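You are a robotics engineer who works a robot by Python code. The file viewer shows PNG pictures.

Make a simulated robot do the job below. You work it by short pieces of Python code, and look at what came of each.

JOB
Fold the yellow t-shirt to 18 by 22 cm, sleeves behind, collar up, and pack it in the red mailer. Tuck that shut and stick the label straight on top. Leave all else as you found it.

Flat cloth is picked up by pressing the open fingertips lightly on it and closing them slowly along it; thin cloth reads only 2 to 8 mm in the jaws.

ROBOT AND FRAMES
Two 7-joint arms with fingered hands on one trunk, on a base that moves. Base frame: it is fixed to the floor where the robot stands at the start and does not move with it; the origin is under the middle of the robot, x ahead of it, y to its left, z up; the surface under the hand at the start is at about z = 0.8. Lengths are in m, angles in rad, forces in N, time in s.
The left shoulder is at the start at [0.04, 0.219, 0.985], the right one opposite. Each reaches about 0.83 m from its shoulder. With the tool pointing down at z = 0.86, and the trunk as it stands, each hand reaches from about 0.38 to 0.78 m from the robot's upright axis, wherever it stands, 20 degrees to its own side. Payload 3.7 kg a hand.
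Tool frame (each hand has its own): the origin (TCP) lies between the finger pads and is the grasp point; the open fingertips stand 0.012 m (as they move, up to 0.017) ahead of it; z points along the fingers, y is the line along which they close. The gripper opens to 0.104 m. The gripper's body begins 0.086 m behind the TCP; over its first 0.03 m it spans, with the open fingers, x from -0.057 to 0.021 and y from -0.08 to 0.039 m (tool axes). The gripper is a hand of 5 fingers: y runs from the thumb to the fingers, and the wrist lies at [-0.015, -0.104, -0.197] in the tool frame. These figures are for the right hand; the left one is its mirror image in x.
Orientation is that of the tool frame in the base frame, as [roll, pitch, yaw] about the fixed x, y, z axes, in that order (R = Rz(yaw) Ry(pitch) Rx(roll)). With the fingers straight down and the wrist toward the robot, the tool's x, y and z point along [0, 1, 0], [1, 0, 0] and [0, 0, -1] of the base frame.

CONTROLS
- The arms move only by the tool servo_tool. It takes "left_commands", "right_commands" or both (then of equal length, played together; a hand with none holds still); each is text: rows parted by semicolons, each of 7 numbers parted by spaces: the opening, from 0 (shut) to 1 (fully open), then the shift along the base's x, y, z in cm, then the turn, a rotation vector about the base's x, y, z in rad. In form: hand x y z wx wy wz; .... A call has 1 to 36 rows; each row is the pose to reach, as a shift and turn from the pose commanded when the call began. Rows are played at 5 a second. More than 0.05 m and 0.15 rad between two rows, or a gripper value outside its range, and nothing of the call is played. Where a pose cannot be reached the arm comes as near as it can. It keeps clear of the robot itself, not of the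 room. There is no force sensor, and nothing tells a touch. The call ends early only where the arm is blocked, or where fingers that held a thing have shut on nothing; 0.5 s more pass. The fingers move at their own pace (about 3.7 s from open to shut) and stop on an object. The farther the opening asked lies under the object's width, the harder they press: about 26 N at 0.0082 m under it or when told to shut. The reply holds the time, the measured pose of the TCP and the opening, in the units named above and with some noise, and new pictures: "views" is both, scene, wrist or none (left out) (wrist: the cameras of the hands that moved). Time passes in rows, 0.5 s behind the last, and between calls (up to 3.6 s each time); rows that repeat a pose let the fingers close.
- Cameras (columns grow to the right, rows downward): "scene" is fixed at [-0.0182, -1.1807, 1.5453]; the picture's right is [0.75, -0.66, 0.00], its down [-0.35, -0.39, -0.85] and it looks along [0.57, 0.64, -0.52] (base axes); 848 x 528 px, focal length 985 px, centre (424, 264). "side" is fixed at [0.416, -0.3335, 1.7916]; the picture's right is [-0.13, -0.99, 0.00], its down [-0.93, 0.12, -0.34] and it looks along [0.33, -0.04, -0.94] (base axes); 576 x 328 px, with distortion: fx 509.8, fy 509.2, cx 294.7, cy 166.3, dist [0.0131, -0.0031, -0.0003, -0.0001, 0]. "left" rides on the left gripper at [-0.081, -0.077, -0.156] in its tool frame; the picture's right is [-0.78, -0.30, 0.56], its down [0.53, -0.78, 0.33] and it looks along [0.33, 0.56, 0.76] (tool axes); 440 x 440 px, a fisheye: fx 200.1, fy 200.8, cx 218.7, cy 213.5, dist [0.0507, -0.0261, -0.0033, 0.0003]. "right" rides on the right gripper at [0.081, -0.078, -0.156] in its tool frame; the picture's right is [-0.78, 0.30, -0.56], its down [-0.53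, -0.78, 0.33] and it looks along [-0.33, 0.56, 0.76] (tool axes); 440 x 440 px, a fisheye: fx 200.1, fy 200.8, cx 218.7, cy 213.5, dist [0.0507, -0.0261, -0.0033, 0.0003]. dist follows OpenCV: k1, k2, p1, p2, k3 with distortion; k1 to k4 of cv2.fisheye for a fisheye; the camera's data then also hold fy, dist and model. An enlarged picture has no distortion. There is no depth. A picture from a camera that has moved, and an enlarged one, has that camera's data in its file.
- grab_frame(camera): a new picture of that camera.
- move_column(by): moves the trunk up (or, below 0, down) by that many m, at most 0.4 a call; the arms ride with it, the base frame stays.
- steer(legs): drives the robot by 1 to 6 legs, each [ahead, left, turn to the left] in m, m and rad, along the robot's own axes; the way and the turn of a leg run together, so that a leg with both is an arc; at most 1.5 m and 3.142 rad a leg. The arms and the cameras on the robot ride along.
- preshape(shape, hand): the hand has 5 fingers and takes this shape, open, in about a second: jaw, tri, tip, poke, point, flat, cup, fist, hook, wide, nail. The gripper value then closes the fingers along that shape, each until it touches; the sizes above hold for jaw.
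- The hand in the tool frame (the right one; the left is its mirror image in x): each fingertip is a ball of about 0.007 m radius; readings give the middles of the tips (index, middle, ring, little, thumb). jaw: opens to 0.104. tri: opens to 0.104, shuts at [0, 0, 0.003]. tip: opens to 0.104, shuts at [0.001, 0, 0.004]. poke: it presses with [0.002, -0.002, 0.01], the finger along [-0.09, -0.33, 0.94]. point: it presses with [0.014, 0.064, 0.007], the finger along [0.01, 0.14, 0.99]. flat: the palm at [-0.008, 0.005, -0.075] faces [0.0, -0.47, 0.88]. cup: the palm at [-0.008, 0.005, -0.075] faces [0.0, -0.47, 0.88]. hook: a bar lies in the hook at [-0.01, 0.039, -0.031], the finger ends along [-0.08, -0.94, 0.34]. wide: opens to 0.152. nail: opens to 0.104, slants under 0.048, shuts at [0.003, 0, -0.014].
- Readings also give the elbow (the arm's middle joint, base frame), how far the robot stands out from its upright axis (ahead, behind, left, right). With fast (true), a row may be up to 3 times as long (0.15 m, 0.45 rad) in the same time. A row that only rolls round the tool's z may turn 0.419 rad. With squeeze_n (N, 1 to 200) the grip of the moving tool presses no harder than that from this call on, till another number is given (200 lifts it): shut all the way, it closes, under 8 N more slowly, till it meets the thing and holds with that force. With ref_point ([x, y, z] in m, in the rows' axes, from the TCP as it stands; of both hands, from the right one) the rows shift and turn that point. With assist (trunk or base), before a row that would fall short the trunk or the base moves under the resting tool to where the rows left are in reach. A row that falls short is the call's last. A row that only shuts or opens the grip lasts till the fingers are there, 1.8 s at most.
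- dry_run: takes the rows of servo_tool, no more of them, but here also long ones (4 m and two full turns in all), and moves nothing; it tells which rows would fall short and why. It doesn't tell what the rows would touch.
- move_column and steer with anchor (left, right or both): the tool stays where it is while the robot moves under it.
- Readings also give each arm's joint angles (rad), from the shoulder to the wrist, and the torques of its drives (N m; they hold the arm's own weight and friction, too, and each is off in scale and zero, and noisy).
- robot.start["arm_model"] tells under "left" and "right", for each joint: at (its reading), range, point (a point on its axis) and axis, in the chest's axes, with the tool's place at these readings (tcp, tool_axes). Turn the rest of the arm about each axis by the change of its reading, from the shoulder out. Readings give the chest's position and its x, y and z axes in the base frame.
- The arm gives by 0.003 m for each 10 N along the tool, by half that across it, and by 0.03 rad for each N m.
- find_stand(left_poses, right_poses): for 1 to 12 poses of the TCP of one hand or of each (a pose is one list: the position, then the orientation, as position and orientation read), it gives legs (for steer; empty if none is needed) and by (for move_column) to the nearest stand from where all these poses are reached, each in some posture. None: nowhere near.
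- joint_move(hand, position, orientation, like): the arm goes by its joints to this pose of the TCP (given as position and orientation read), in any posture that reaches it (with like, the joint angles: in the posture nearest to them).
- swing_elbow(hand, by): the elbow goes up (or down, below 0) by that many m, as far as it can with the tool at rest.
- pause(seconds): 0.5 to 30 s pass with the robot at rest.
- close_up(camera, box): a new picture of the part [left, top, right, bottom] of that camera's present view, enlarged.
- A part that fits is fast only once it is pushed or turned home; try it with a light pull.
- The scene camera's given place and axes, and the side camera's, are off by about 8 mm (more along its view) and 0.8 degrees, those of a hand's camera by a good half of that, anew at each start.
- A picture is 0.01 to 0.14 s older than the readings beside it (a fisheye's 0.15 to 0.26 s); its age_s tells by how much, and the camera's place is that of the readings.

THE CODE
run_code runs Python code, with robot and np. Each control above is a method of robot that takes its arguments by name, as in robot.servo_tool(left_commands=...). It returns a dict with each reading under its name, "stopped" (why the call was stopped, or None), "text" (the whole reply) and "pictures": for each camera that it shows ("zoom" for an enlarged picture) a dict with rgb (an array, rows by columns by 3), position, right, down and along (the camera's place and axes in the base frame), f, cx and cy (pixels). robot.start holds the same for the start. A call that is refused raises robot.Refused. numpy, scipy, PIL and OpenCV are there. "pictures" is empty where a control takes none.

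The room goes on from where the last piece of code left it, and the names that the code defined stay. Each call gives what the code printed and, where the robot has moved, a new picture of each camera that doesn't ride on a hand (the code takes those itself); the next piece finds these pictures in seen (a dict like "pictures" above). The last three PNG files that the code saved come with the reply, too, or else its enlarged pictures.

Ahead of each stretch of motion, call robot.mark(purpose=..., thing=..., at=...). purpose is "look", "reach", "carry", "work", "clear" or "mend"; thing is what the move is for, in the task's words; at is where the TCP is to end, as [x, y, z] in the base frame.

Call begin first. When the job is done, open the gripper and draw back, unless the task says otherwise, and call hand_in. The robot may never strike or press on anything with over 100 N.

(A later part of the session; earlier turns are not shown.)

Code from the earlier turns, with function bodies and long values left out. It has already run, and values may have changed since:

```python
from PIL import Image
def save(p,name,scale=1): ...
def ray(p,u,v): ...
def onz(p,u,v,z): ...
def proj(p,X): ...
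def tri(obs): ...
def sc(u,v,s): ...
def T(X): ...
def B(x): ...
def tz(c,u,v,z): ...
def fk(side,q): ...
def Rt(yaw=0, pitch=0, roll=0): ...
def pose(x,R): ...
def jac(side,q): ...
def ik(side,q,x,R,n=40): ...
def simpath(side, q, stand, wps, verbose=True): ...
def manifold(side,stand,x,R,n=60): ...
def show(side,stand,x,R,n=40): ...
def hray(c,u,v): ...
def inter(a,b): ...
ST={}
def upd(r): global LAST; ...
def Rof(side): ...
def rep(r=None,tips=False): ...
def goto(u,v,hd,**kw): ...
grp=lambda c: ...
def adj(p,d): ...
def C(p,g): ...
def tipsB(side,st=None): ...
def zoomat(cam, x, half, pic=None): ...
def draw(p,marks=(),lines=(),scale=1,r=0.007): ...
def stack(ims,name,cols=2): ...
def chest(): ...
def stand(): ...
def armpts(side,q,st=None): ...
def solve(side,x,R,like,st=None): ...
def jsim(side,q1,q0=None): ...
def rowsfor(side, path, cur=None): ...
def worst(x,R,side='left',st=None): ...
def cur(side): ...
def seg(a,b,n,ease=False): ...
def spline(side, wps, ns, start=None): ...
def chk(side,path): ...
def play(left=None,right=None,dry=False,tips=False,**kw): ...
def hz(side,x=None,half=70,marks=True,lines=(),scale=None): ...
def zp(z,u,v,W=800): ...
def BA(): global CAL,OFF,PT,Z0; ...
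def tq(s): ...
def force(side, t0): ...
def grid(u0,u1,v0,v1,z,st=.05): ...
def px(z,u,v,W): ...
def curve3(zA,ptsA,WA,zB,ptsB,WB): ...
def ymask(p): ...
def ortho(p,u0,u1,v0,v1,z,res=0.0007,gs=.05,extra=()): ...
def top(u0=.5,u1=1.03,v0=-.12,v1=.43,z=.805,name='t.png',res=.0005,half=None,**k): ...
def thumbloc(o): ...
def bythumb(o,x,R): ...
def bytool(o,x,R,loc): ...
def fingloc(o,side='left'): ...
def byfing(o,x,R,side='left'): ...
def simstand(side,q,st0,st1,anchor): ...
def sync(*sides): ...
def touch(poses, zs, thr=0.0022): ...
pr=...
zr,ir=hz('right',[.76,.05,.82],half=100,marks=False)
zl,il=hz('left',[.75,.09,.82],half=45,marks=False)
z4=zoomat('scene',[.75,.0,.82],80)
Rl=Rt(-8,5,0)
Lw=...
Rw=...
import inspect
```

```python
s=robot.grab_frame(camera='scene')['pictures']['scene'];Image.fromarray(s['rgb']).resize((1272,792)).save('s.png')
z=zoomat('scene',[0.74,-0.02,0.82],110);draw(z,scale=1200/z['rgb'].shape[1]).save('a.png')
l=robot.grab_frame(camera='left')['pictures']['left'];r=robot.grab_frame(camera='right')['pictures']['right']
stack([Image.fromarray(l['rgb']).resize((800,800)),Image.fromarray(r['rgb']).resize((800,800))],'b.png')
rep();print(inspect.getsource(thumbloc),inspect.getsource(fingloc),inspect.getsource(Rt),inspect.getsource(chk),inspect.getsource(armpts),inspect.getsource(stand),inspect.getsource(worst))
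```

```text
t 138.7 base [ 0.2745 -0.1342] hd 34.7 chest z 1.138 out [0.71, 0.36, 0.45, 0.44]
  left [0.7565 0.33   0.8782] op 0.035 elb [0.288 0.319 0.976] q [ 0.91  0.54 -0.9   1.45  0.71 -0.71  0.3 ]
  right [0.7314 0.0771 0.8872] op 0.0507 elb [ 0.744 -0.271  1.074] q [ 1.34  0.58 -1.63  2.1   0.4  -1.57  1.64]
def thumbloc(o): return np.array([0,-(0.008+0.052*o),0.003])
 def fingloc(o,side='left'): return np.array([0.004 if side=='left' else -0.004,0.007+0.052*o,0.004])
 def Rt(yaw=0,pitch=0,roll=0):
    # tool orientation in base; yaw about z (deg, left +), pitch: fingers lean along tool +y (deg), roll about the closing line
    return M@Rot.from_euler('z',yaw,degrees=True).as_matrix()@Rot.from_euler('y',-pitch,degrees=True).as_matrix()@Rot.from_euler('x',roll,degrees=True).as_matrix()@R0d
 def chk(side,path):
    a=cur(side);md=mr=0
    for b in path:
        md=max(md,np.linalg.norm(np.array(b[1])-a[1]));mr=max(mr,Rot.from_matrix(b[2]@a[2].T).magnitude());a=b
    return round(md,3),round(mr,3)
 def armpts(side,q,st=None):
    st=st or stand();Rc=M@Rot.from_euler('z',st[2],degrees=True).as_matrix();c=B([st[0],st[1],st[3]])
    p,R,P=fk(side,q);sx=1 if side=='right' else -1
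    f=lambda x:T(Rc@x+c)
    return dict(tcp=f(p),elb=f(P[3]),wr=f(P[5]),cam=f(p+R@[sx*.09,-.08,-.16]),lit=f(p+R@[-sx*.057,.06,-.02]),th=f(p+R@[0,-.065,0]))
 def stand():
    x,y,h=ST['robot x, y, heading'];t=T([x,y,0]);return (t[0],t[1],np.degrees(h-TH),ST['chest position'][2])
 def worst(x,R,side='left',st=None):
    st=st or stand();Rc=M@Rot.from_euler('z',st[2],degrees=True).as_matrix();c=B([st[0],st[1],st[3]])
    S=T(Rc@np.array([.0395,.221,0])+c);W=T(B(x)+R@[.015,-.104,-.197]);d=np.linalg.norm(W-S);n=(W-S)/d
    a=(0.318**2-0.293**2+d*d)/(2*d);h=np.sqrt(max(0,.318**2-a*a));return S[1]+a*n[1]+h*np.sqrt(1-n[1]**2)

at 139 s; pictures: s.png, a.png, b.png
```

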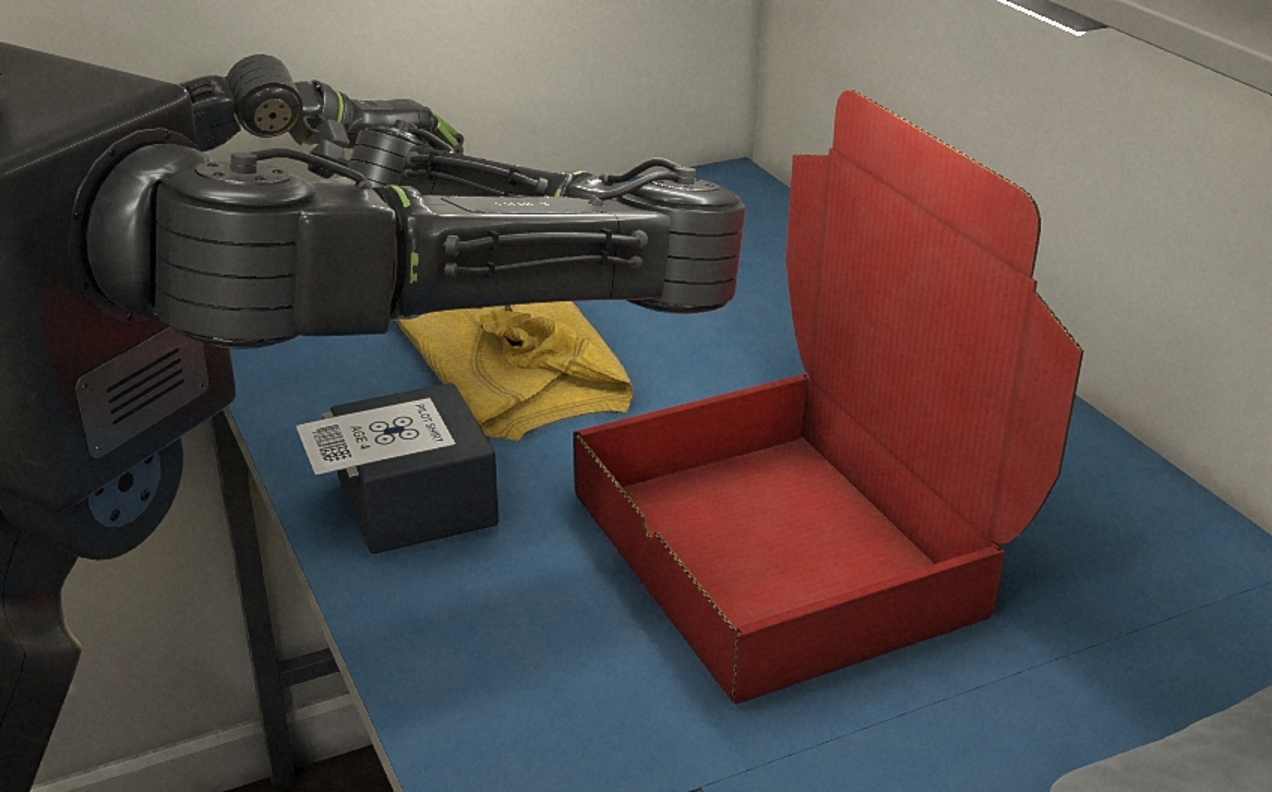

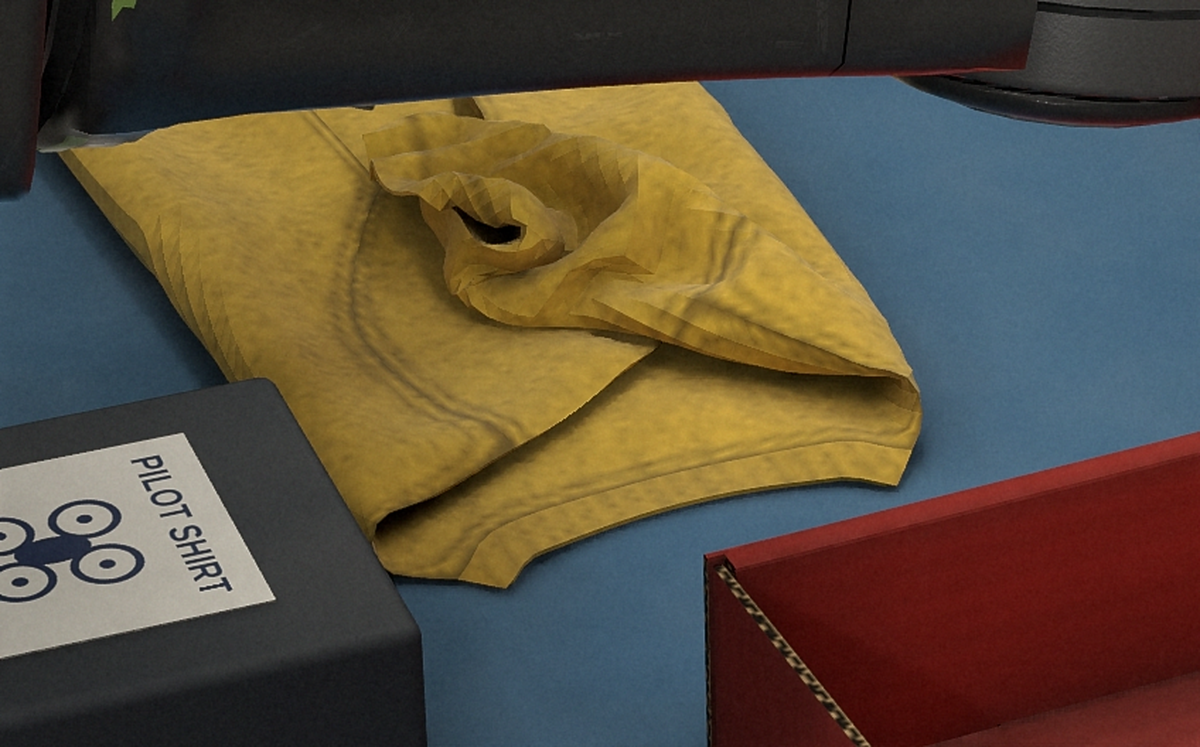

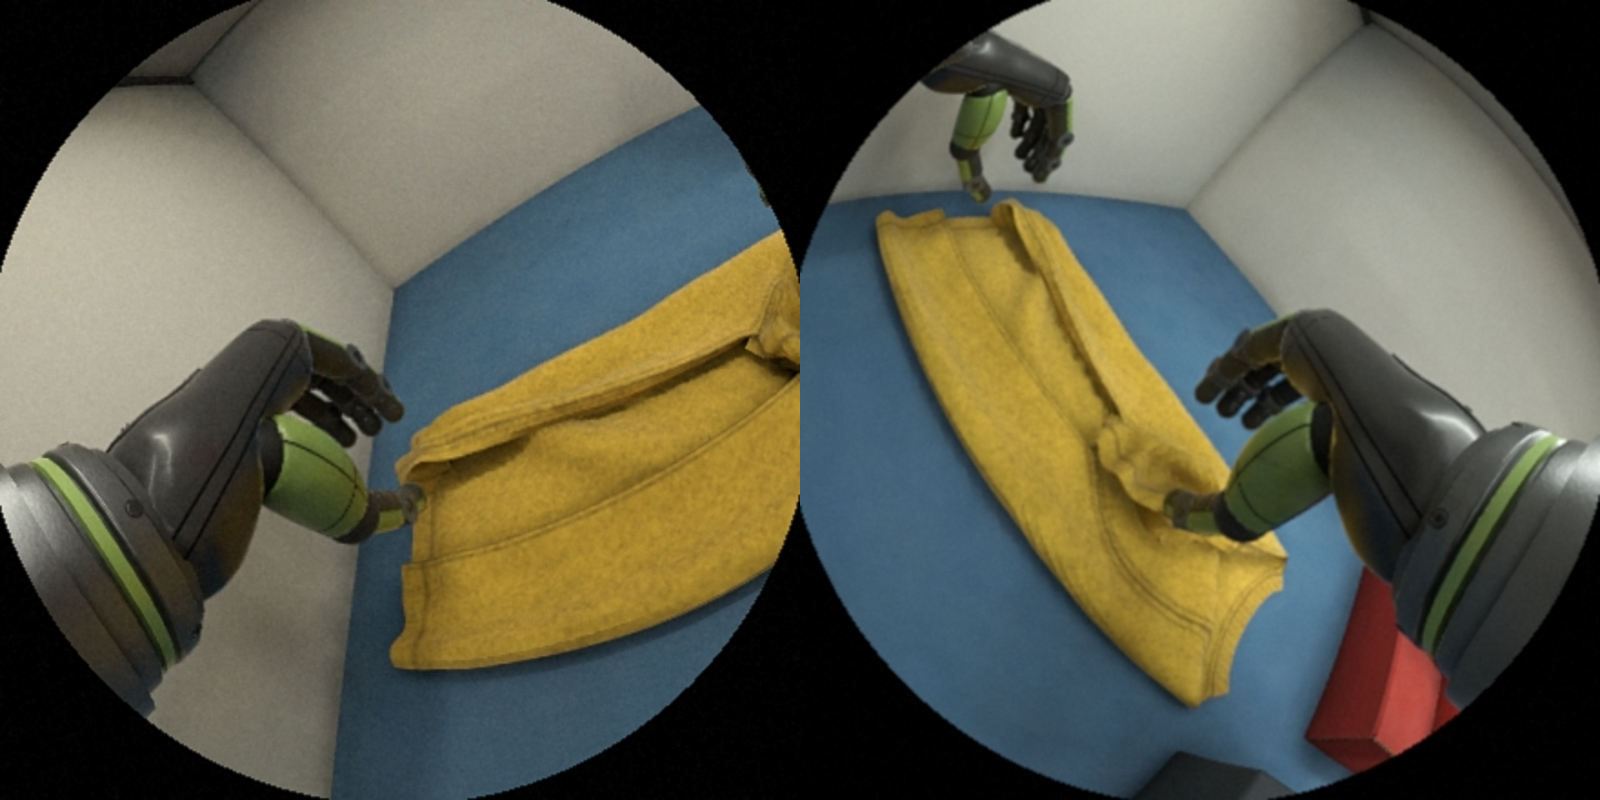

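```python
st0=stand()
for cz in (1.138,1.08):
    st=(*st0[:3],cz);print('---',cz)
    ql=simstand('left',np.array(ST['left_joint angles']),st0,st,True);qr=simstand('right',np.array(ST['right_joint angles']),st0,st,True)
    L=[([0.70,0.15,0.90],Rt(0,10)),([0.668,-0.038,0.85],Rt(-8,0)),([0.668,-0.038,0.815],Rt(-8,0)),([0.668,-0.03,0.855],Rt(-8,0)),([0.67,0.05,0.92],Rt(0,5)),([0.675,0.2,0.93],Rt(8,10)),([0.68,0.33,0.85],Rt(15,15))]
    Rr=[([0.76,0.0,0.91],Rt(60,20)),([0.76,-0.07,0.86],Rt(90,24)),([0.76,-0.03,0.83],Rt(90,28)),([0.808,-0.025,0.818],Rt(90,28)),([0.808,0.05,0.92],Rt(88,22)),([0.808,0.2,0.93],Rt(82,18)),([0.808,0.32,0.85],Rt(75,15))]
    simpath('left',ql,st,L);simpath('right',qr,st,Rr)
print(robot.start['arm_model']['right'])
```

```text
--- 1.138
left [0.7  0.15 0.9 ] err 0.000 0.00 elb [0.32 0.3  0.97] maxv 0.32 wr [0.56 0.16 1.08] [ 0.9  0.4 -1.   1.9  0.6 -1.3  0.6]
left [ 0.67 -0.04  0.85] err 0.000 0.00 elb [0.39 0.21 0.94] maxv 0.29 wr [ 0.57 -0.01  1.05] [ 0.9  0.  -1.2  1.8  0.5 -1.5  0.7]
left [ 0.67 -0.04  0.82] err 0.000 0.00 elb [0.38 0.2  0.93] maxv 0.20 wr [ 0.57 -0.01  1.01] [ 0.8  0.1 -1.3  1.8  0.4 -1.4  0.7]
left [ 0.67 -0.03  0.86] err 0.000 0.00 elb [0.39 0.21 0.95] maxv 0.21 wr [ 0.57 -0.    1.05] [ 0.9  0.  -1.2  1.8  0.5 -1.5  0.7]
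left [0.67 0.05 0.92] err 0.000 0.00 elb [0.37 0.26 0.97] maxv 0.26 wr [0.55 0.06 1.11] [ 1.   0.2 -1.1  2.   0.6 -1.6  0.8]
left [0.68 0.2  0.93] err 0.000 0.00 elb [0.3  0.32 0.98] maxv 0.32 wr [0.54 0.2  1.11] [ 0.9  0.5 -0.9  1.9  0.6 -1.4  0.6]
left [0.68 0.33 0.85] err 0.000 0.00 elb [0.24 0.33 0.96] maxv 0.33 wr [0.53 0.31 1.01] [ 0.8  0.6 -0.8  1.7  0.6 -1.   0.5]
right [0.76 0.   0.91] err 0.000 0.00 elb [ 0.71 -0.44  1.12] maxv -0.33 wr [ 0.69 -0.15  1.06] [ 1.4  1.1 -1.7  2.2  0.5 -0.7  1.1]
right [ 0.76 -0.07  0.86] err 0.001 0.00 elb [ 0.69 -0.47  1.17] maxv -0.47 wr [ 0.78 -0.25  1.  ] [ 2.   1.2 -2.5  2.   0.2  0.3  1.1]
right [ 0.76 -0.03  0.83] err 0.000 0.00 elb [ 0.71 -0.45  1.12] maxv -0.45 wr [ 0.77 -0.21  0.96] [ 1.5  1.2 -2.1  1.9  0.4  0.2  0.9]
right [ 0.81 -0.02  0.82] err 0.000 0.00 elb [ 0.72 -0.42  1.12] maxv -0.42 wr [ 0.82 -0.21  0.94] [ 1.5  1.1 -2.2  1.6  0.4  0.4  0.9]
right [0.81 0.05 0.92] err 0.000 0.00 elb [ 0.73 -0.35  1.22] maxv -0.35 wr [ 0.82 -0.12  1.06] [ 2.   0.8 -2.5  1.7  0.4  0.2  1.3]
right [0.81 0.2  0.93] err 0.000 0.00 elb [ 0.72 -0.19  1.24] maxv -0.19 wr [0.8  0.04 1.09] [ 2.   0.3 -2.5  1.4  0.6  0.1  1.6]
right [0.81 0.32 0.85] err 0.001 0.00 elb [ 0.66 -0.07  1.13] maxv -0.07 wr [0.78 0.17 1.01] [ 1.6 -0.1 -2.5  0.6 -0.   0.2  2.4]
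--- 1.08
left [0.7  0.15 0.9 ] err 0.000 0.00 elb [0.34 0.31 0.95] maxv 0.33 wr [0.56 0.16 1.08] [ 1.1  0.4 -1.   1.9  0.7 -1.4  0.6]
left [ 0.67 -0.04  0.85] err 0.000 0.00 elb [0.42 0.22 0.93] maxv 0.30 wr [ 0.57 -0.01  1.05] [ 1.1  0.  -1.2  1.9  0.6 -1.6  0.8]
left [ 0.67 -0.04  0.82] err 0.000 0.00 elb [0.41 0.22 0.91] maxv 0.22 wr [ 0.57 -0.01  1.01] [ 1.   0.  -1.3  1.9  0.6 -1.5  0.8]
left [ 0.67 -0.03  0.86] err 0.000 0.00 elb [0.42 0.22 0.93] maxv 0.22 wr [ 0.57 -0.    1.05] [ 1.1  0.  -1.2  1.9  0.7 -1.6  0.8]
left [0.67 0.05 0.92] err 0.000 0.00 elb [0.4  0.27 0.96] maxv 0.27 wr [0.55 0.06 1.11] [ 1.1  0.2 -1.   2.   0.7 -1.7  0.8]
left [0.68 0.2  0.93] err 0.000 0.00 elb [0.32 0.33 0.96] maxv 0.33 wr [0.54 0.2  1.11] [ 1.1  0.5 -0.9  1.9  0.8 -1.5  0.6]
left [0.68 0.33 0.85] err 0.000 0.00 elb [0.25 0.34 0.93] maxv 0.34 wr [0.53 0.31 1.01] [ 0.9  0.7 -0.8  1.7  0.7 -1.1  0.5]
right [0.76 0.   0.91] err 0.000 0.00 elb [ 0.71 -0.44  1.07] maxv -0.33 wr [ 0.69 -0.15  1.06] [ 1.5  1.2 -1.6  2.3  0.7 -0.8  1. ]
right [ 0.76 -0.07  0.86] err 0.000 0.00 elb [ 0.66 -0.51  1.07] maxv -0.48 wr [ 0.78 -0.25  1.  ] [ 1.4  1.4 -1.7  2.   2.2 -0.4 -0.9]
right [ 0.76 -0.03  0.83] err 0.000 0.00 elb [ 0.68 -0.48  1.05] maxv -0.48 wr [ 0.77 -0.21  0.96] [ 1.3  1.3 -1.6  2.   2.4 -0.3 -1.1]
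right [ 0.81 -0.02  0.82] err 0.000 0.00 elb [ 0.7  -0.46  1.03] maxv -0.46 wr [ 0.82 -0.21  0.94] [ 1.2  1.2 -1.5  1.7  2.5 -0.4 -1.3]
right [0.81 0.05 0.92] err 0.000 0.00 elb [ 0.73 -0.4   1.11] maxv -0.40 wr [ 0.82 -0.12  1.06] [ 1.8  1.  -1.9  1.8  2.1 -0.4 -0.5]
right [0.81 0.2  0.93] err 0.000 0.00 elb [ 0.73 -0.24  1.16] maxv -0.24 wr [0.8  0.04 1.09] [ 1.9  0.5 -2.1  1.4  2.  -0.3 -0.1]
right [0.81 0.32 0.85] err 0.000 0.00 elb [ 0.68 -0.1   1.09] maxv -0.10 wr [0.78 0.17 1.01] [ 1.6  0.  -2.   0.7  2.  -0.4 -0.1]
{'at': [0.65397, 2.09195, -0.32707, 2.13087, 1.90189, -1.06203, 0.37786], 'range': [[-1.15192, 2.96706], [-0.40143, 2.56563], [-2.56563, 2.56563], [0.03491, 2.51327], [-2.86234, 2.86234], [-2.00713, 2.00713], [-3.00197, 3.00197]], 'point': [[0.0395, -0.1488, 0.0009], [0.0395, -0.2173, 0.001], [0.0106, -0.2998, 0.0388], [-0.0383, -0.4953, 0.1339], [0.0546, -0.4812, 0.1529], [0.242, -0.4165, 0.171], [0.2747, -0.4165, 0.1268]], 'axis': [[0.0, -1.0, 0.0019], [-0.7933, -0.0011, -0.6088], [-0.3031, -0.8665, 0.3966], [-0.245, 0.4731, 0.8463], [0.9413, 0.3253, 0.0907], [0.2994, -0.9281, 0.2214], [0.5949, 0.0001, -0.8038]], 'slides': [False, False, False, False, False, False, False], 'tcp': [0.3447, -0.4016, -0.0272], 'tool_axes': [[-0.003, 1.0, -0.0021], [1.0, 0.003, -0.0086], [-0.0086, -0.0021, -1.0]]}
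at 139 s; pictures: none, as the robot has not moved
```

```python
RL=Rt(-8,0);RR=Rt(90,25)
Lw=[(0.3,[0.71,0.15,0.895],Rt(0,12)),(0.3,[0.668,-0.036,0.838],RL)]
Rw=[(0.55,[0.755,-0.01,0.905],Rt(60,20)),bythumb(0.55,[0.76,-0.105,0.845],RR)]
print(Rw[-1][1])
pl=spline('left',Lw,[7,8]);pr=spline('right',Rw,[7,8])
play(pl,pr,dry=True)
Lw2=Lw+[(0.3,[0.668,-0.038,0.815],RL),(0.3,[0.668,-0.03,0.855],RL),(0.3,[0.67,0.05,0.92],Rt(0,5)),(0.3,[0.675,0.2,0.93],Rt(8,10)),(0.3,[0.68,0.33,0.85],Rt(15,15))]
Rw2=Rw+[bythumb(0.55,[0.76,-0.06,0.811],RR),(0.55,[0.808,-0.025,0.82],Rt(90,28)),(0.55,[0.808,0.05,0.92],Rt(88,22)),(0.55,[0.808,0.2,0.93],Rt(82,18)),(0.55,[0.808,0.32,0.85],Rt(75,15))]
play(spline('left',Lw2,[6,6,2,2,4,5,5]),spline('right',Rw2,[6,6,2,2,4,5,5]),dry=True)
```

```text
[ 0.76   -0.0731  0.8632]
15 rows {'left': (np.float64(0.028), 0.036), 'right': (np.float64(0.016), 0.076)} ['every row is in reach', 'left fingertips at the last pose, as now bent (base frame): [[0.651, -0.236, 0.834], [0.658, -0.221, 0.834], [0.665, -0.205, 0.838], [0.673, -0.192, 0.85], [0.607, -0.209, 0.835]]'] worst elbow v 0.362
30 rows {'left': (np.float64(0.042), 0.042), 'right': (np.float64(0.041), 0.088)} ['every row is in reach', 'left fingertips at the last pose, as now bent (base frame): [[0.77, 0.121, 0.853], [0.77, 0.138, 0.853], [0.77, 0.155, 0.857], [0.769, 0.17, 0.869], [0.721, 0.129, 0.84]]'] worst elbow v 0.376
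at 139 s; pictures: scene, side
```

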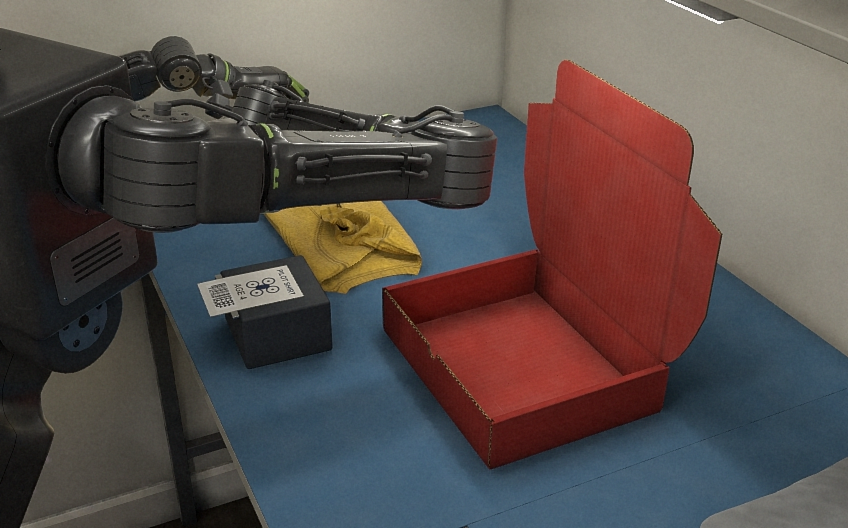

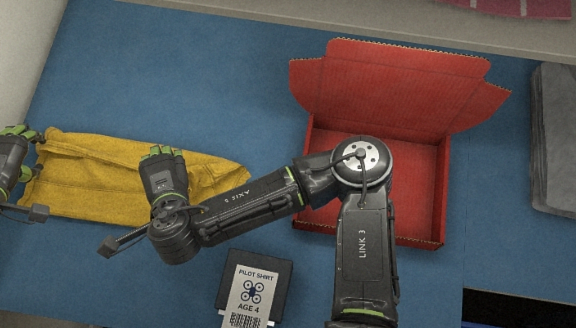

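```python
Lw=[(0.3,[0.70,0.16,0.895],Rt(0,12)),(0.3,[0.667,-0.034,0.84],RL)]
Rw=[(0.55,[0.765,-0.02,0.905],Rt(62,20)),bythumb(0.55,[0.78,-0.105,0.85],RR)]
robot.mark(purpose='reach',thing='yellow t-shirt (shoulders, for the cross fold)',at=[float(a) for a in B([0.667,-0.036,0.818])])
play(spline('left',Lw,[7,8]),spline('right',Rw,[7,8]),tips=True)
zl,il=hz('left',[0.67,-0.035,0.81],70);zr,ir=hz('right',[0.76,-0.05,0.82],90)
stack([il,ir],'a.png')
```

```text
t 144.4 base [ 0.2745 -0.1342] hd 34.7 chest z 1.1384 out [0.52, 0.36, 0.29, 0.58]
  left [ 0.6667 -0.0331  0.8404] op 0.0311 elb [0.387 0.211 0.942] q [ 0.88  0.07 -1.25  1.86  0.49 -1.47  0.74]
     tips [[-0.0064, 0.0227, 0.0043], [0.0115, 0.0233, 0.0035], [0.0281, 0.0227, 0.0], [0.0432, 0.0261, -0.0114], [0.0004, -0.0226, 0.0032]] tq [11.8, -0.37, 8.12, 4.22, -0.42, 0.82, -0.17]
  right [ 0.7799 -0.073   0.868 ] op 0.0552 elb [ 0.64  -0.501  1.013] q [ 0.26  1.16 -0.44  1.91  1.87 -0.67 -0.85]
     tips [[0.0064, 0.0355, 0.0043], [-0.011, 0.0343, 0.003], [-0.0283, 0.036, 0.0004], [-0.0425, 0.0386, -0.0109], [-0.001, -0.037, 0.0018]] tq [10.13, 11.46, 4.37, 1.37, 0.29, 0.85, 0.02]
   left err mm [-0.3  0.9  0.4] rot [-0.001  0.002  0.   ]
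   right err mm [-0.1  0.1 -0.2] rot [0.003 0.002 0.001]
at 144 s; pictures: scene, side, a.png
```

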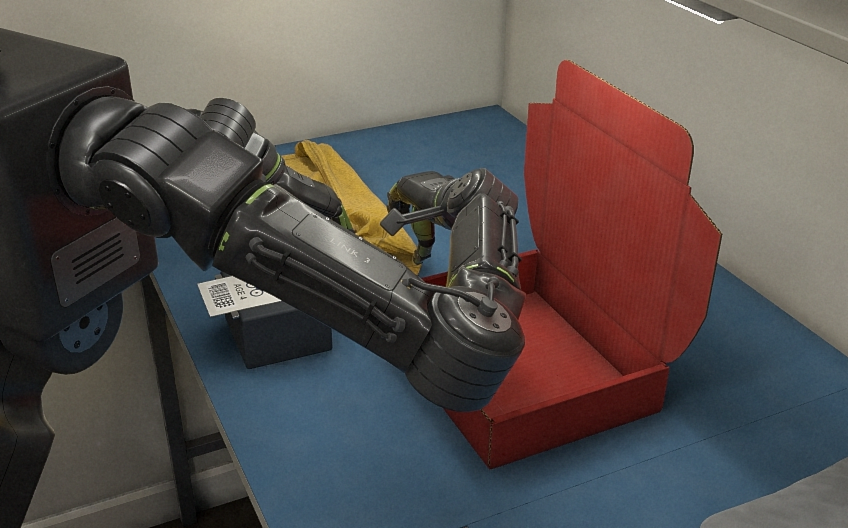

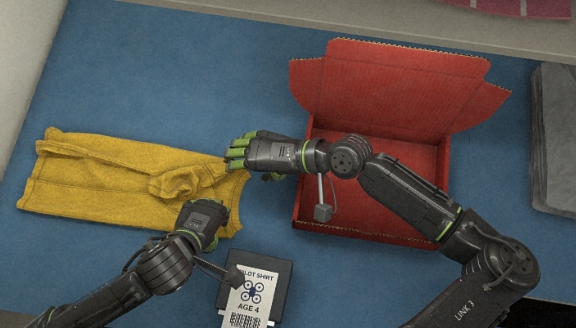

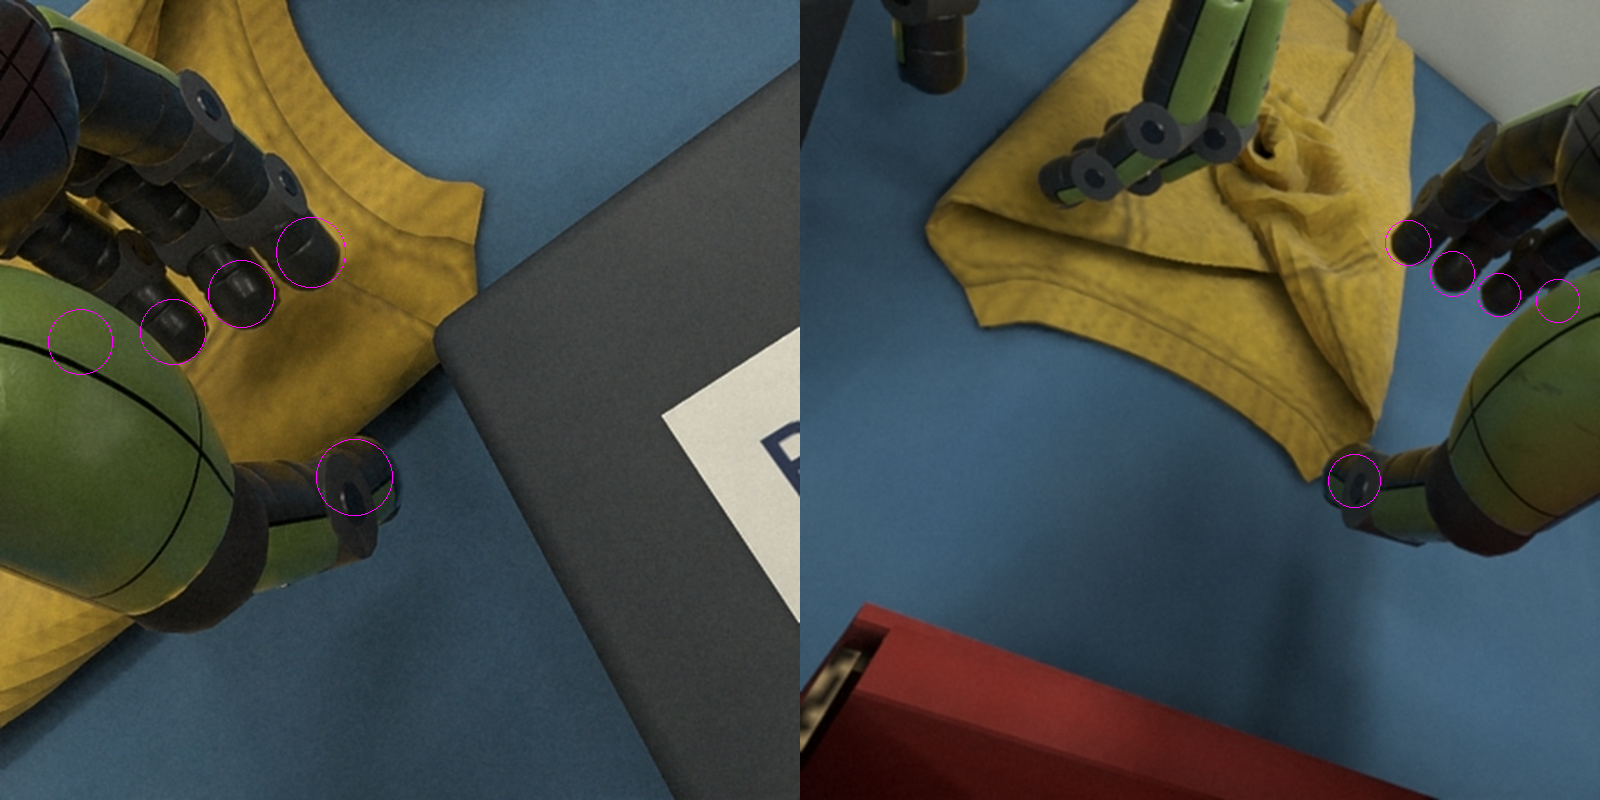

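```python
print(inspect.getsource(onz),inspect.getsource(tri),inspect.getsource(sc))
for n,(a,b),zz in [('near corner',(127,232),0.806),('near loop top',(148,198),0.814),('collar tip near',(182,325),0.804),('collar tip far',(510,481),0.804),('far corner',(572,432),0.806),('near edge',(200,130),0.808),('flap edge',(300,238),0.814),('neck mid',(350,352),0.804)]:
    print(n,T(onz(zr,px(zr,a,b,800),zz)))
for n,(a,b),zz in [('collar tip near',(484,188),0.804),('edge',(430,372),0.806),('edge',(130,625),0.806),('flap edge',(400,315),0.812)]:
    print('L',n,T(onz(zl,px(zl,a,b,800),zz)))
print([T(x) for x in tipsB('left')])
```

```text
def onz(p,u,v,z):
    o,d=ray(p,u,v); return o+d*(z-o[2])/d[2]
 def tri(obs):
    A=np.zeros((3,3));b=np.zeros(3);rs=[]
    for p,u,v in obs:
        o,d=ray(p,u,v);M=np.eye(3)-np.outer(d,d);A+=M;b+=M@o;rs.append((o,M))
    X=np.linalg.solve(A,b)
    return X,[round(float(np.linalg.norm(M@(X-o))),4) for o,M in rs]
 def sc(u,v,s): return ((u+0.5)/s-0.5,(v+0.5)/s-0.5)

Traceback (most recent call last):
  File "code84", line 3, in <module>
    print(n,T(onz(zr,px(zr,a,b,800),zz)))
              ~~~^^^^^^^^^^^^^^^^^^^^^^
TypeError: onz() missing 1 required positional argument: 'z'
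at 144 s; pictures: none, as the robot has not moved
```

```python
def at(z,a,b,h,W=800): return T(onz(z,*px(z,a,b,W),h))
for n,(a,b),zz in [('near corner',(127,232),0.806),('near loop top',(148,198),0.814),('collar tip near',(182,325),0.804),('collar tip far',(510,481),0.804),('far corner',(572,432),0.806),('near edge',(200,130),0.808),('flap edge',(300,238),0.814),('neck mid',(350,352),0.804)]:
    print(n,at(zr,a,b,zz))
for n,(a,b),zz in [('collar tip near',(484,188),0.804),('edge',(430,372),0.806),('edge',(130,625),0.806),('flap edge',(400,315),0.812)]:
    print('L',n,at(zl,a,b,zz))
print([T(x) for x in tipsB('left')])
print(tri([(zr,*px(zr,182,325,800)),(zl,*px(zl,484,188,800))]))
```

```text
near corner [ 0.6601 -0.0578  0.806 ]
near loop top [ 0.6592 -0.0505  0.814 ]
collar tip near [ 0.6863 -0.0759  0.804 ]
collar tip far [ 0.7942 -0.0728  0.804 ]
far corner [ 0.8159 -0.0418  0.806 ]
near edge [ 0.6528 -0.0044  0.808 ]
flap edge [ 0.6987 -0.0331  0.814 ]
neck mid [ 0.7301 -0.0563  0.804 ]
L collar tip near [ 0.6932 -0.0735  0.804 ]
L edge [ 0.6658 -0.0415  0.806 ]
L edge [0.6628 0.0541 0.806 ]
L flap edge [ 0.6776 -0.0442  0.812 ]
[array([ 0.6883, -0.0426,  0.8361]), array([ 0.6914, -0.025 ,  0.8369]), array([ 0.6931, -0.0084,  0.8403]), array([0.6986, 0.0061, 0.8517]), array([ 0.6444, -0.0296,  0.8372])]
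(array([ 0.6392, -0.2663,  0.8079]), [0.0029, 0.0029])
at 144 s; pictures: none, as the robot has not moved
```

```python
RL=Rt(-8,5)
t0={'left':tq('left'),'right':tq('right')}
play(spline('left',[(0.3,[0.671,-0.031,0.8195],RL)],[3]))
zt=touch({'left':(0.3,(0.671,-0.031),RL)},{'left':0.816})
print(zt,force('left',t0['left']))
zl,il=hz('left',[0.67,-0.035,0.81],60);zr,ir=hz('right',[0.68,-0.04,0.82],45,marks=False)
stack([il,ir],'a.png')
```

```text
t 145.3 base [ 0.2745 -0.1342] hd 34.7 chest z 1.1384 out [0.52, 0.36, 0.3, 0.58]
  left [ 0.6706 -0.0294  0.8193] op 0.0311 elb [0.367 0.218 0.927] q [ 0.82  0.13 -1.29  1.87  0.38 -1.35  0.75]
  right [ 0.7799 -0.0727  0.8681] op 0.0552 elb [ 0.64  -0.501  1.013] q [ 0.26  1.16 -0.44  1.91  1.87 -0.67 -0.85]
   left err mm [-0.4  1.6 -0.2] rot [-0.004  0.    -0.002]
t 145.8 base [ 0.2745 -0.1342] hd 34.7 chest z 1.1386 out [0.52, 0.36, 0.3, 0.58]
  left [ 0.6708 -0.03    0.8177] op 0.0314 elb [0.366 0.217 0.926] q [ 0.82  0.13 -1.29  1.87  0.37 -1.34  0.75]
  right [ 0.7796 -0.0729  0.8683] op 0.0552 elb [ 0.64  -0.501  1.013] q [ 0.26  1.16 -0.44  1.91  1.87 -0.67 -0.85]
   left err mm [-0.2  1.   1.7] rot [-0.005 -0.001 -0.003]
t 146.5 base [ 0.2745 -0.1342] hd 34.7 chest z 1.1385 out [0.52, 0.36, 0.3, 0.58]
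  left [ 0.6705 -0.0301  0.8175] op 0.0314 elb [0.366 0.217 0.926] q [ 0.82  0.13 -1.29  1.87  0.37 -1.34  0.75]
  right [ 0.7799 -0.0728  0.868 ] op 0.0552 elb [ 0.64  -0.5    1.013] q [ 0.26  1.16 -0.44  1.91  1.87 -0.67 -0.85]
   left err mm [-0.5  0.9  2.4] rot [-0.005  0.    -0.002]
left contact at 0.8175 give 0.0026
{'left': np.float64(0.8150999999999999)} [0.7 1.5 3.6]
at 146 s; pictures: scene, side, a.png
```

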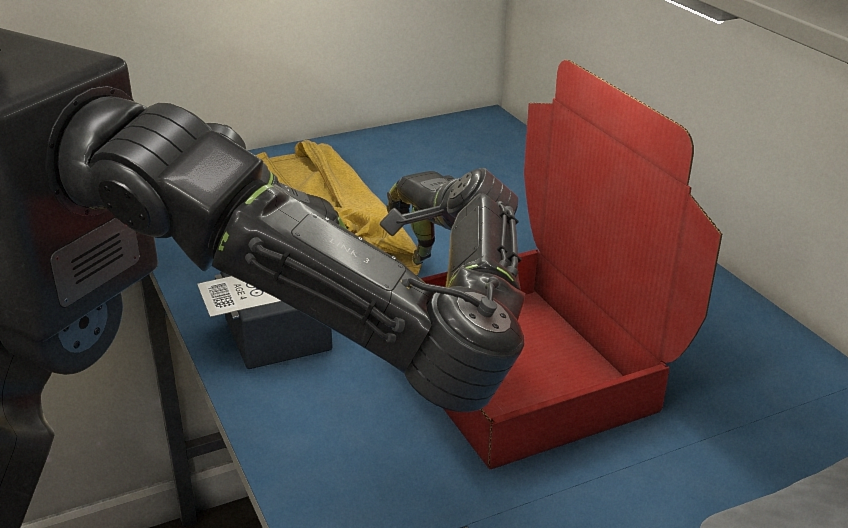

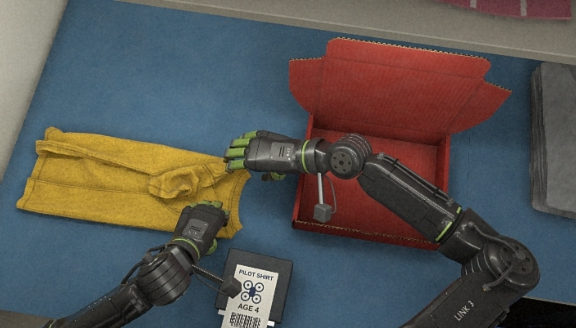

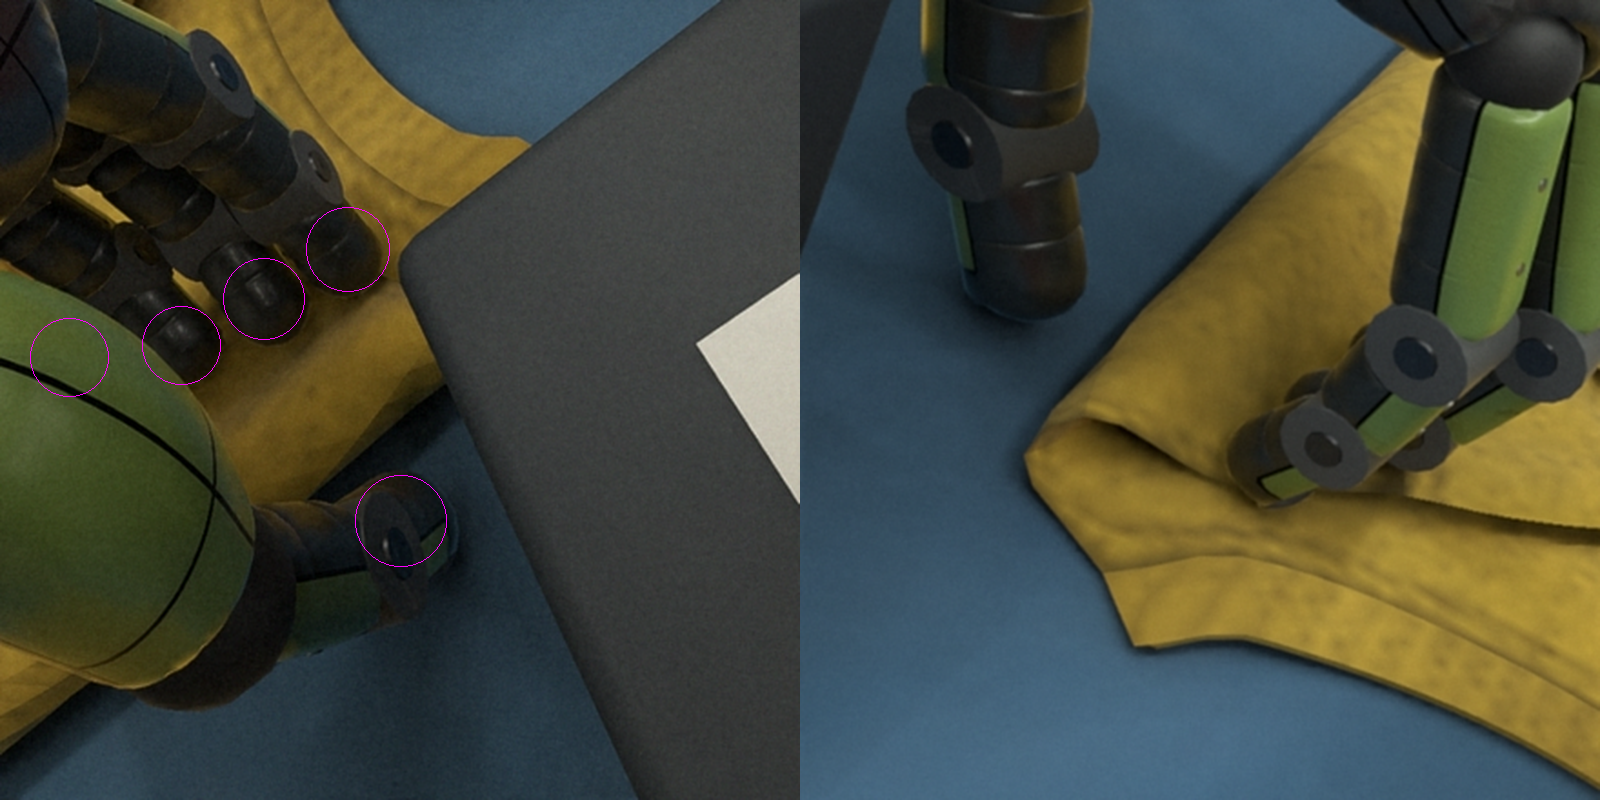

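```python
o,x,R=cur('left');F=x+T(R@fingloc(o,'left'));print(F)
path=[]
for s in np.linspace(0,1,9)[1:]:
    path.append(byfing(0.3*(1-s),F+[0,0,-0.001*s],Rt(-8,5+5*s),'left'))
path+=[path[-1]]*2
robot.mark(purpose='reach',thing='yellow t-shirt (near shoulder)',at=[float(a) for a in B(path[-1][1])])
play(path,None,tips=True);print(force('left',t0['left']))
zl,il=hz('left',[0.68,-0.035,0.81],60);zr,ir=hz('right',[0.68,-0.04,0.82],45,marks=False)
stack([il,ir],'a.png')
```

```text
[ 0.6942 -0.0302  0.8131]
t 149.0 base [ 0.2745 -0.1342] hd 34.7 chest z 1.1385 out [0.52, 0.36, 0.3, 0.58]
  left [ 0.685  -0.0314  0.816 ] op 0.0067 elb [0.36  0.216 0.92 ] q [ 0.79  0.13 -1.3   1.86  0.28 -1.25  0.76]
     tips [[-0.0074, 0.012, 0.0033], [0.0122, 0.0108, 0.0037], [0.0282, 0.006, 0.0007], [0.0435, 0.0083, -0.0117], [-0.0034, -0.0027, -0.0001]] tq [10.37, -0.35, 6.46, 4.07, -0.33, 0.56, -0.17]
  right [ 0.7798 -0.0728  0.8681] op 0.0552 elb [ 0.64  -0.5    1.013] q [ 0.26  1.16 -0.44  1.91  1.87 -0.67 -0.85]
     tips [[0.0064, 0.0355, 0.0043], [-0.011, 0.0343, 0.003], [-0.0283, 0.036, 0.0004], [-0.0425, 0.0386, -0.0109], [-0.001, -0.037, 0.0018]] tq [9.46, 12.24, 4.67, 1.58, 0.4, 0.97, -0.04]
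   left err mm [-1.1  1.7  1.2] rot [ 0.002 -0.    -0.003]
[1.3 1.3 2.6]
at 149 s; pictures: scene, side, a.png
```

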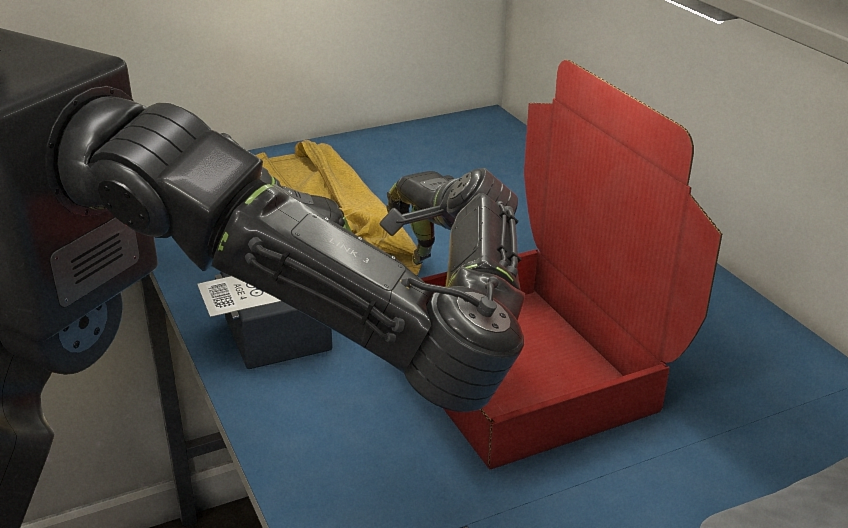

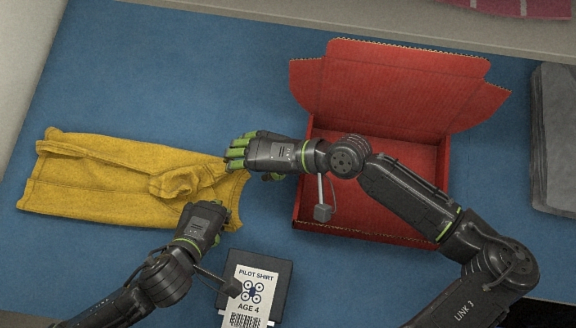

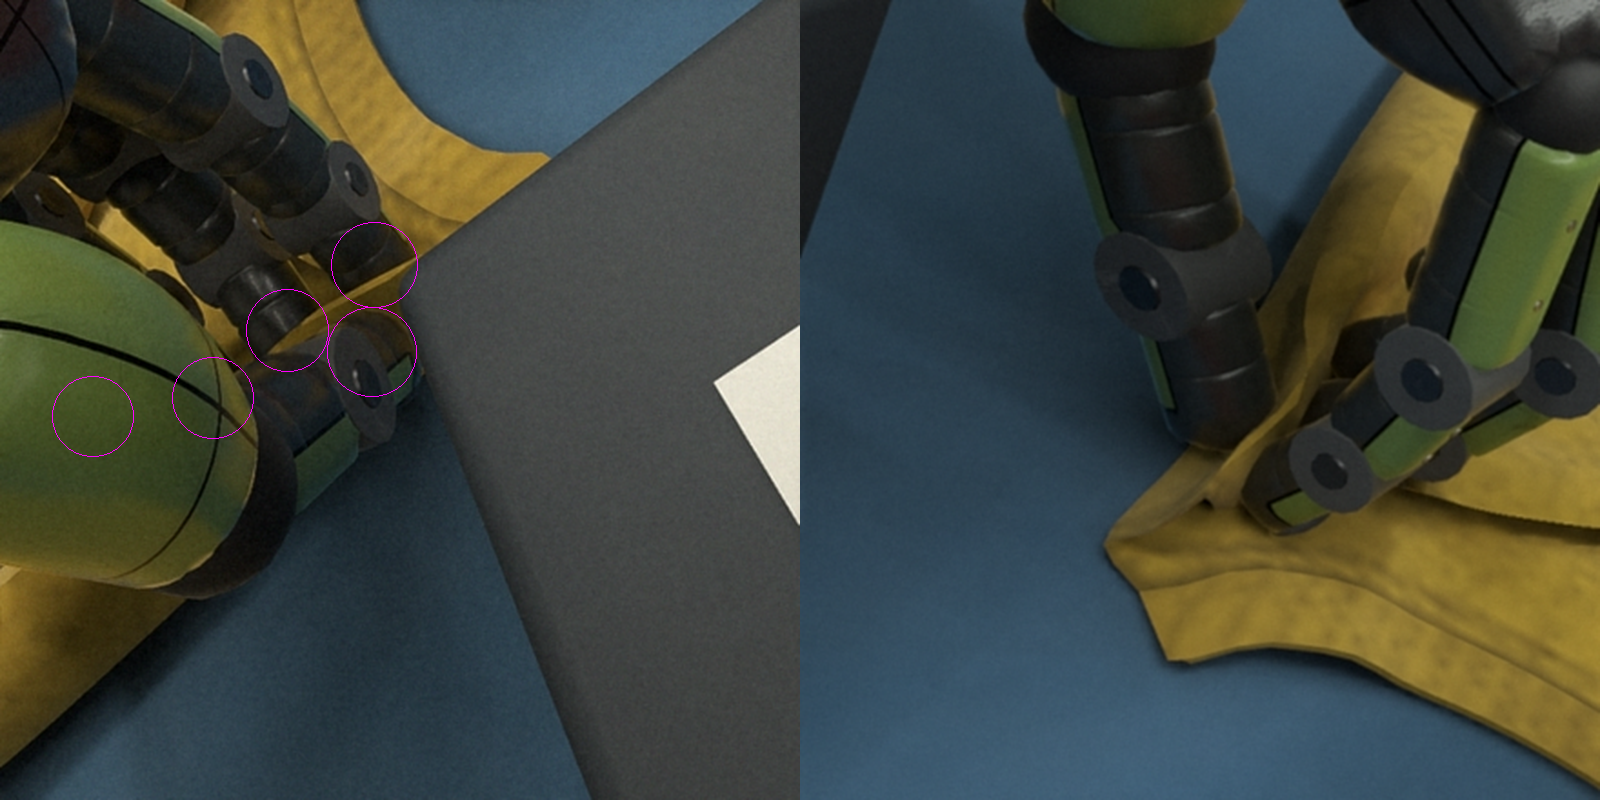

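```python
RR=Rt(90,26)
w=bythumb(0.55,[0.768,-0.098,0.822],RR)
robot.mark(purpose='reach',thing='yellow t-shirt (far shoulder)',at=[float(a) for a in B([0.80,-0.025,0.82])])
play(spline('left',[(0,[0.684,-0.031,0.83],Rt(-8,11)),(0,[0.684,-0.026,0.872],Rt(-6,16))],[2,4]),spline('right',[w],[6]),tips=True)
zl,il=hz('left',[0.72,-0.045,0.83],80);zr,ir=hz('right',[0.74,-0.05,0.83],80)
stack([il,ir],'a.png')
```

```text
t 150.8 base [ 0.2745 -0.1342] hd 34.7 chest z 1.1373 out [0.51, 0.36, 0.32, 0.58]
  left [ 0.6836 -0.0243  0.8721] op 0.0056 elb [0.362 0.227 0.929] q [ 0.83  0.16 -1.25  2.    0.25 -1.33  0.81]
     tips [[-0.0109, 0.0115, 0.0038], [0.0101, 0.011, 0.0033], [0.0281, 0.0053, 0.0005], [0.0426, 0.0059, -0.0121], [-0.0044, -0.003, 0.001]] tq [10.69, -0.82, 6.86, 3.79, -0.64, 0.79, -0.16]
  right [ 0.7677 -0.0649  0.8407] op 0.0552 elb [ 0.633 -0.498  0.997] q [ 0.21  1.11 -0.45  1.91  1.84 -0.62 -0.89]
     tips [[0.0064, 0.0355, 0.0043], [-0.011, 0.0343, 0.003], [-0.0283, 0.036, 0.0004], [-0.0425, 0.0386, -0.0109], [-0.001, -0.037, 0.0018]] tq [9.67, 12.46, 4.4, 1.8, 0.34, 0.87, -0.01]
   left err mm [-0.4  1.7  0.1] rot [-0.    -0.003 -0.006]
   right err mm [-0.3  1.5 -0. ] rot [-0.  0. -0.]
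at 151 s; pictures: scene, side, a.png
```

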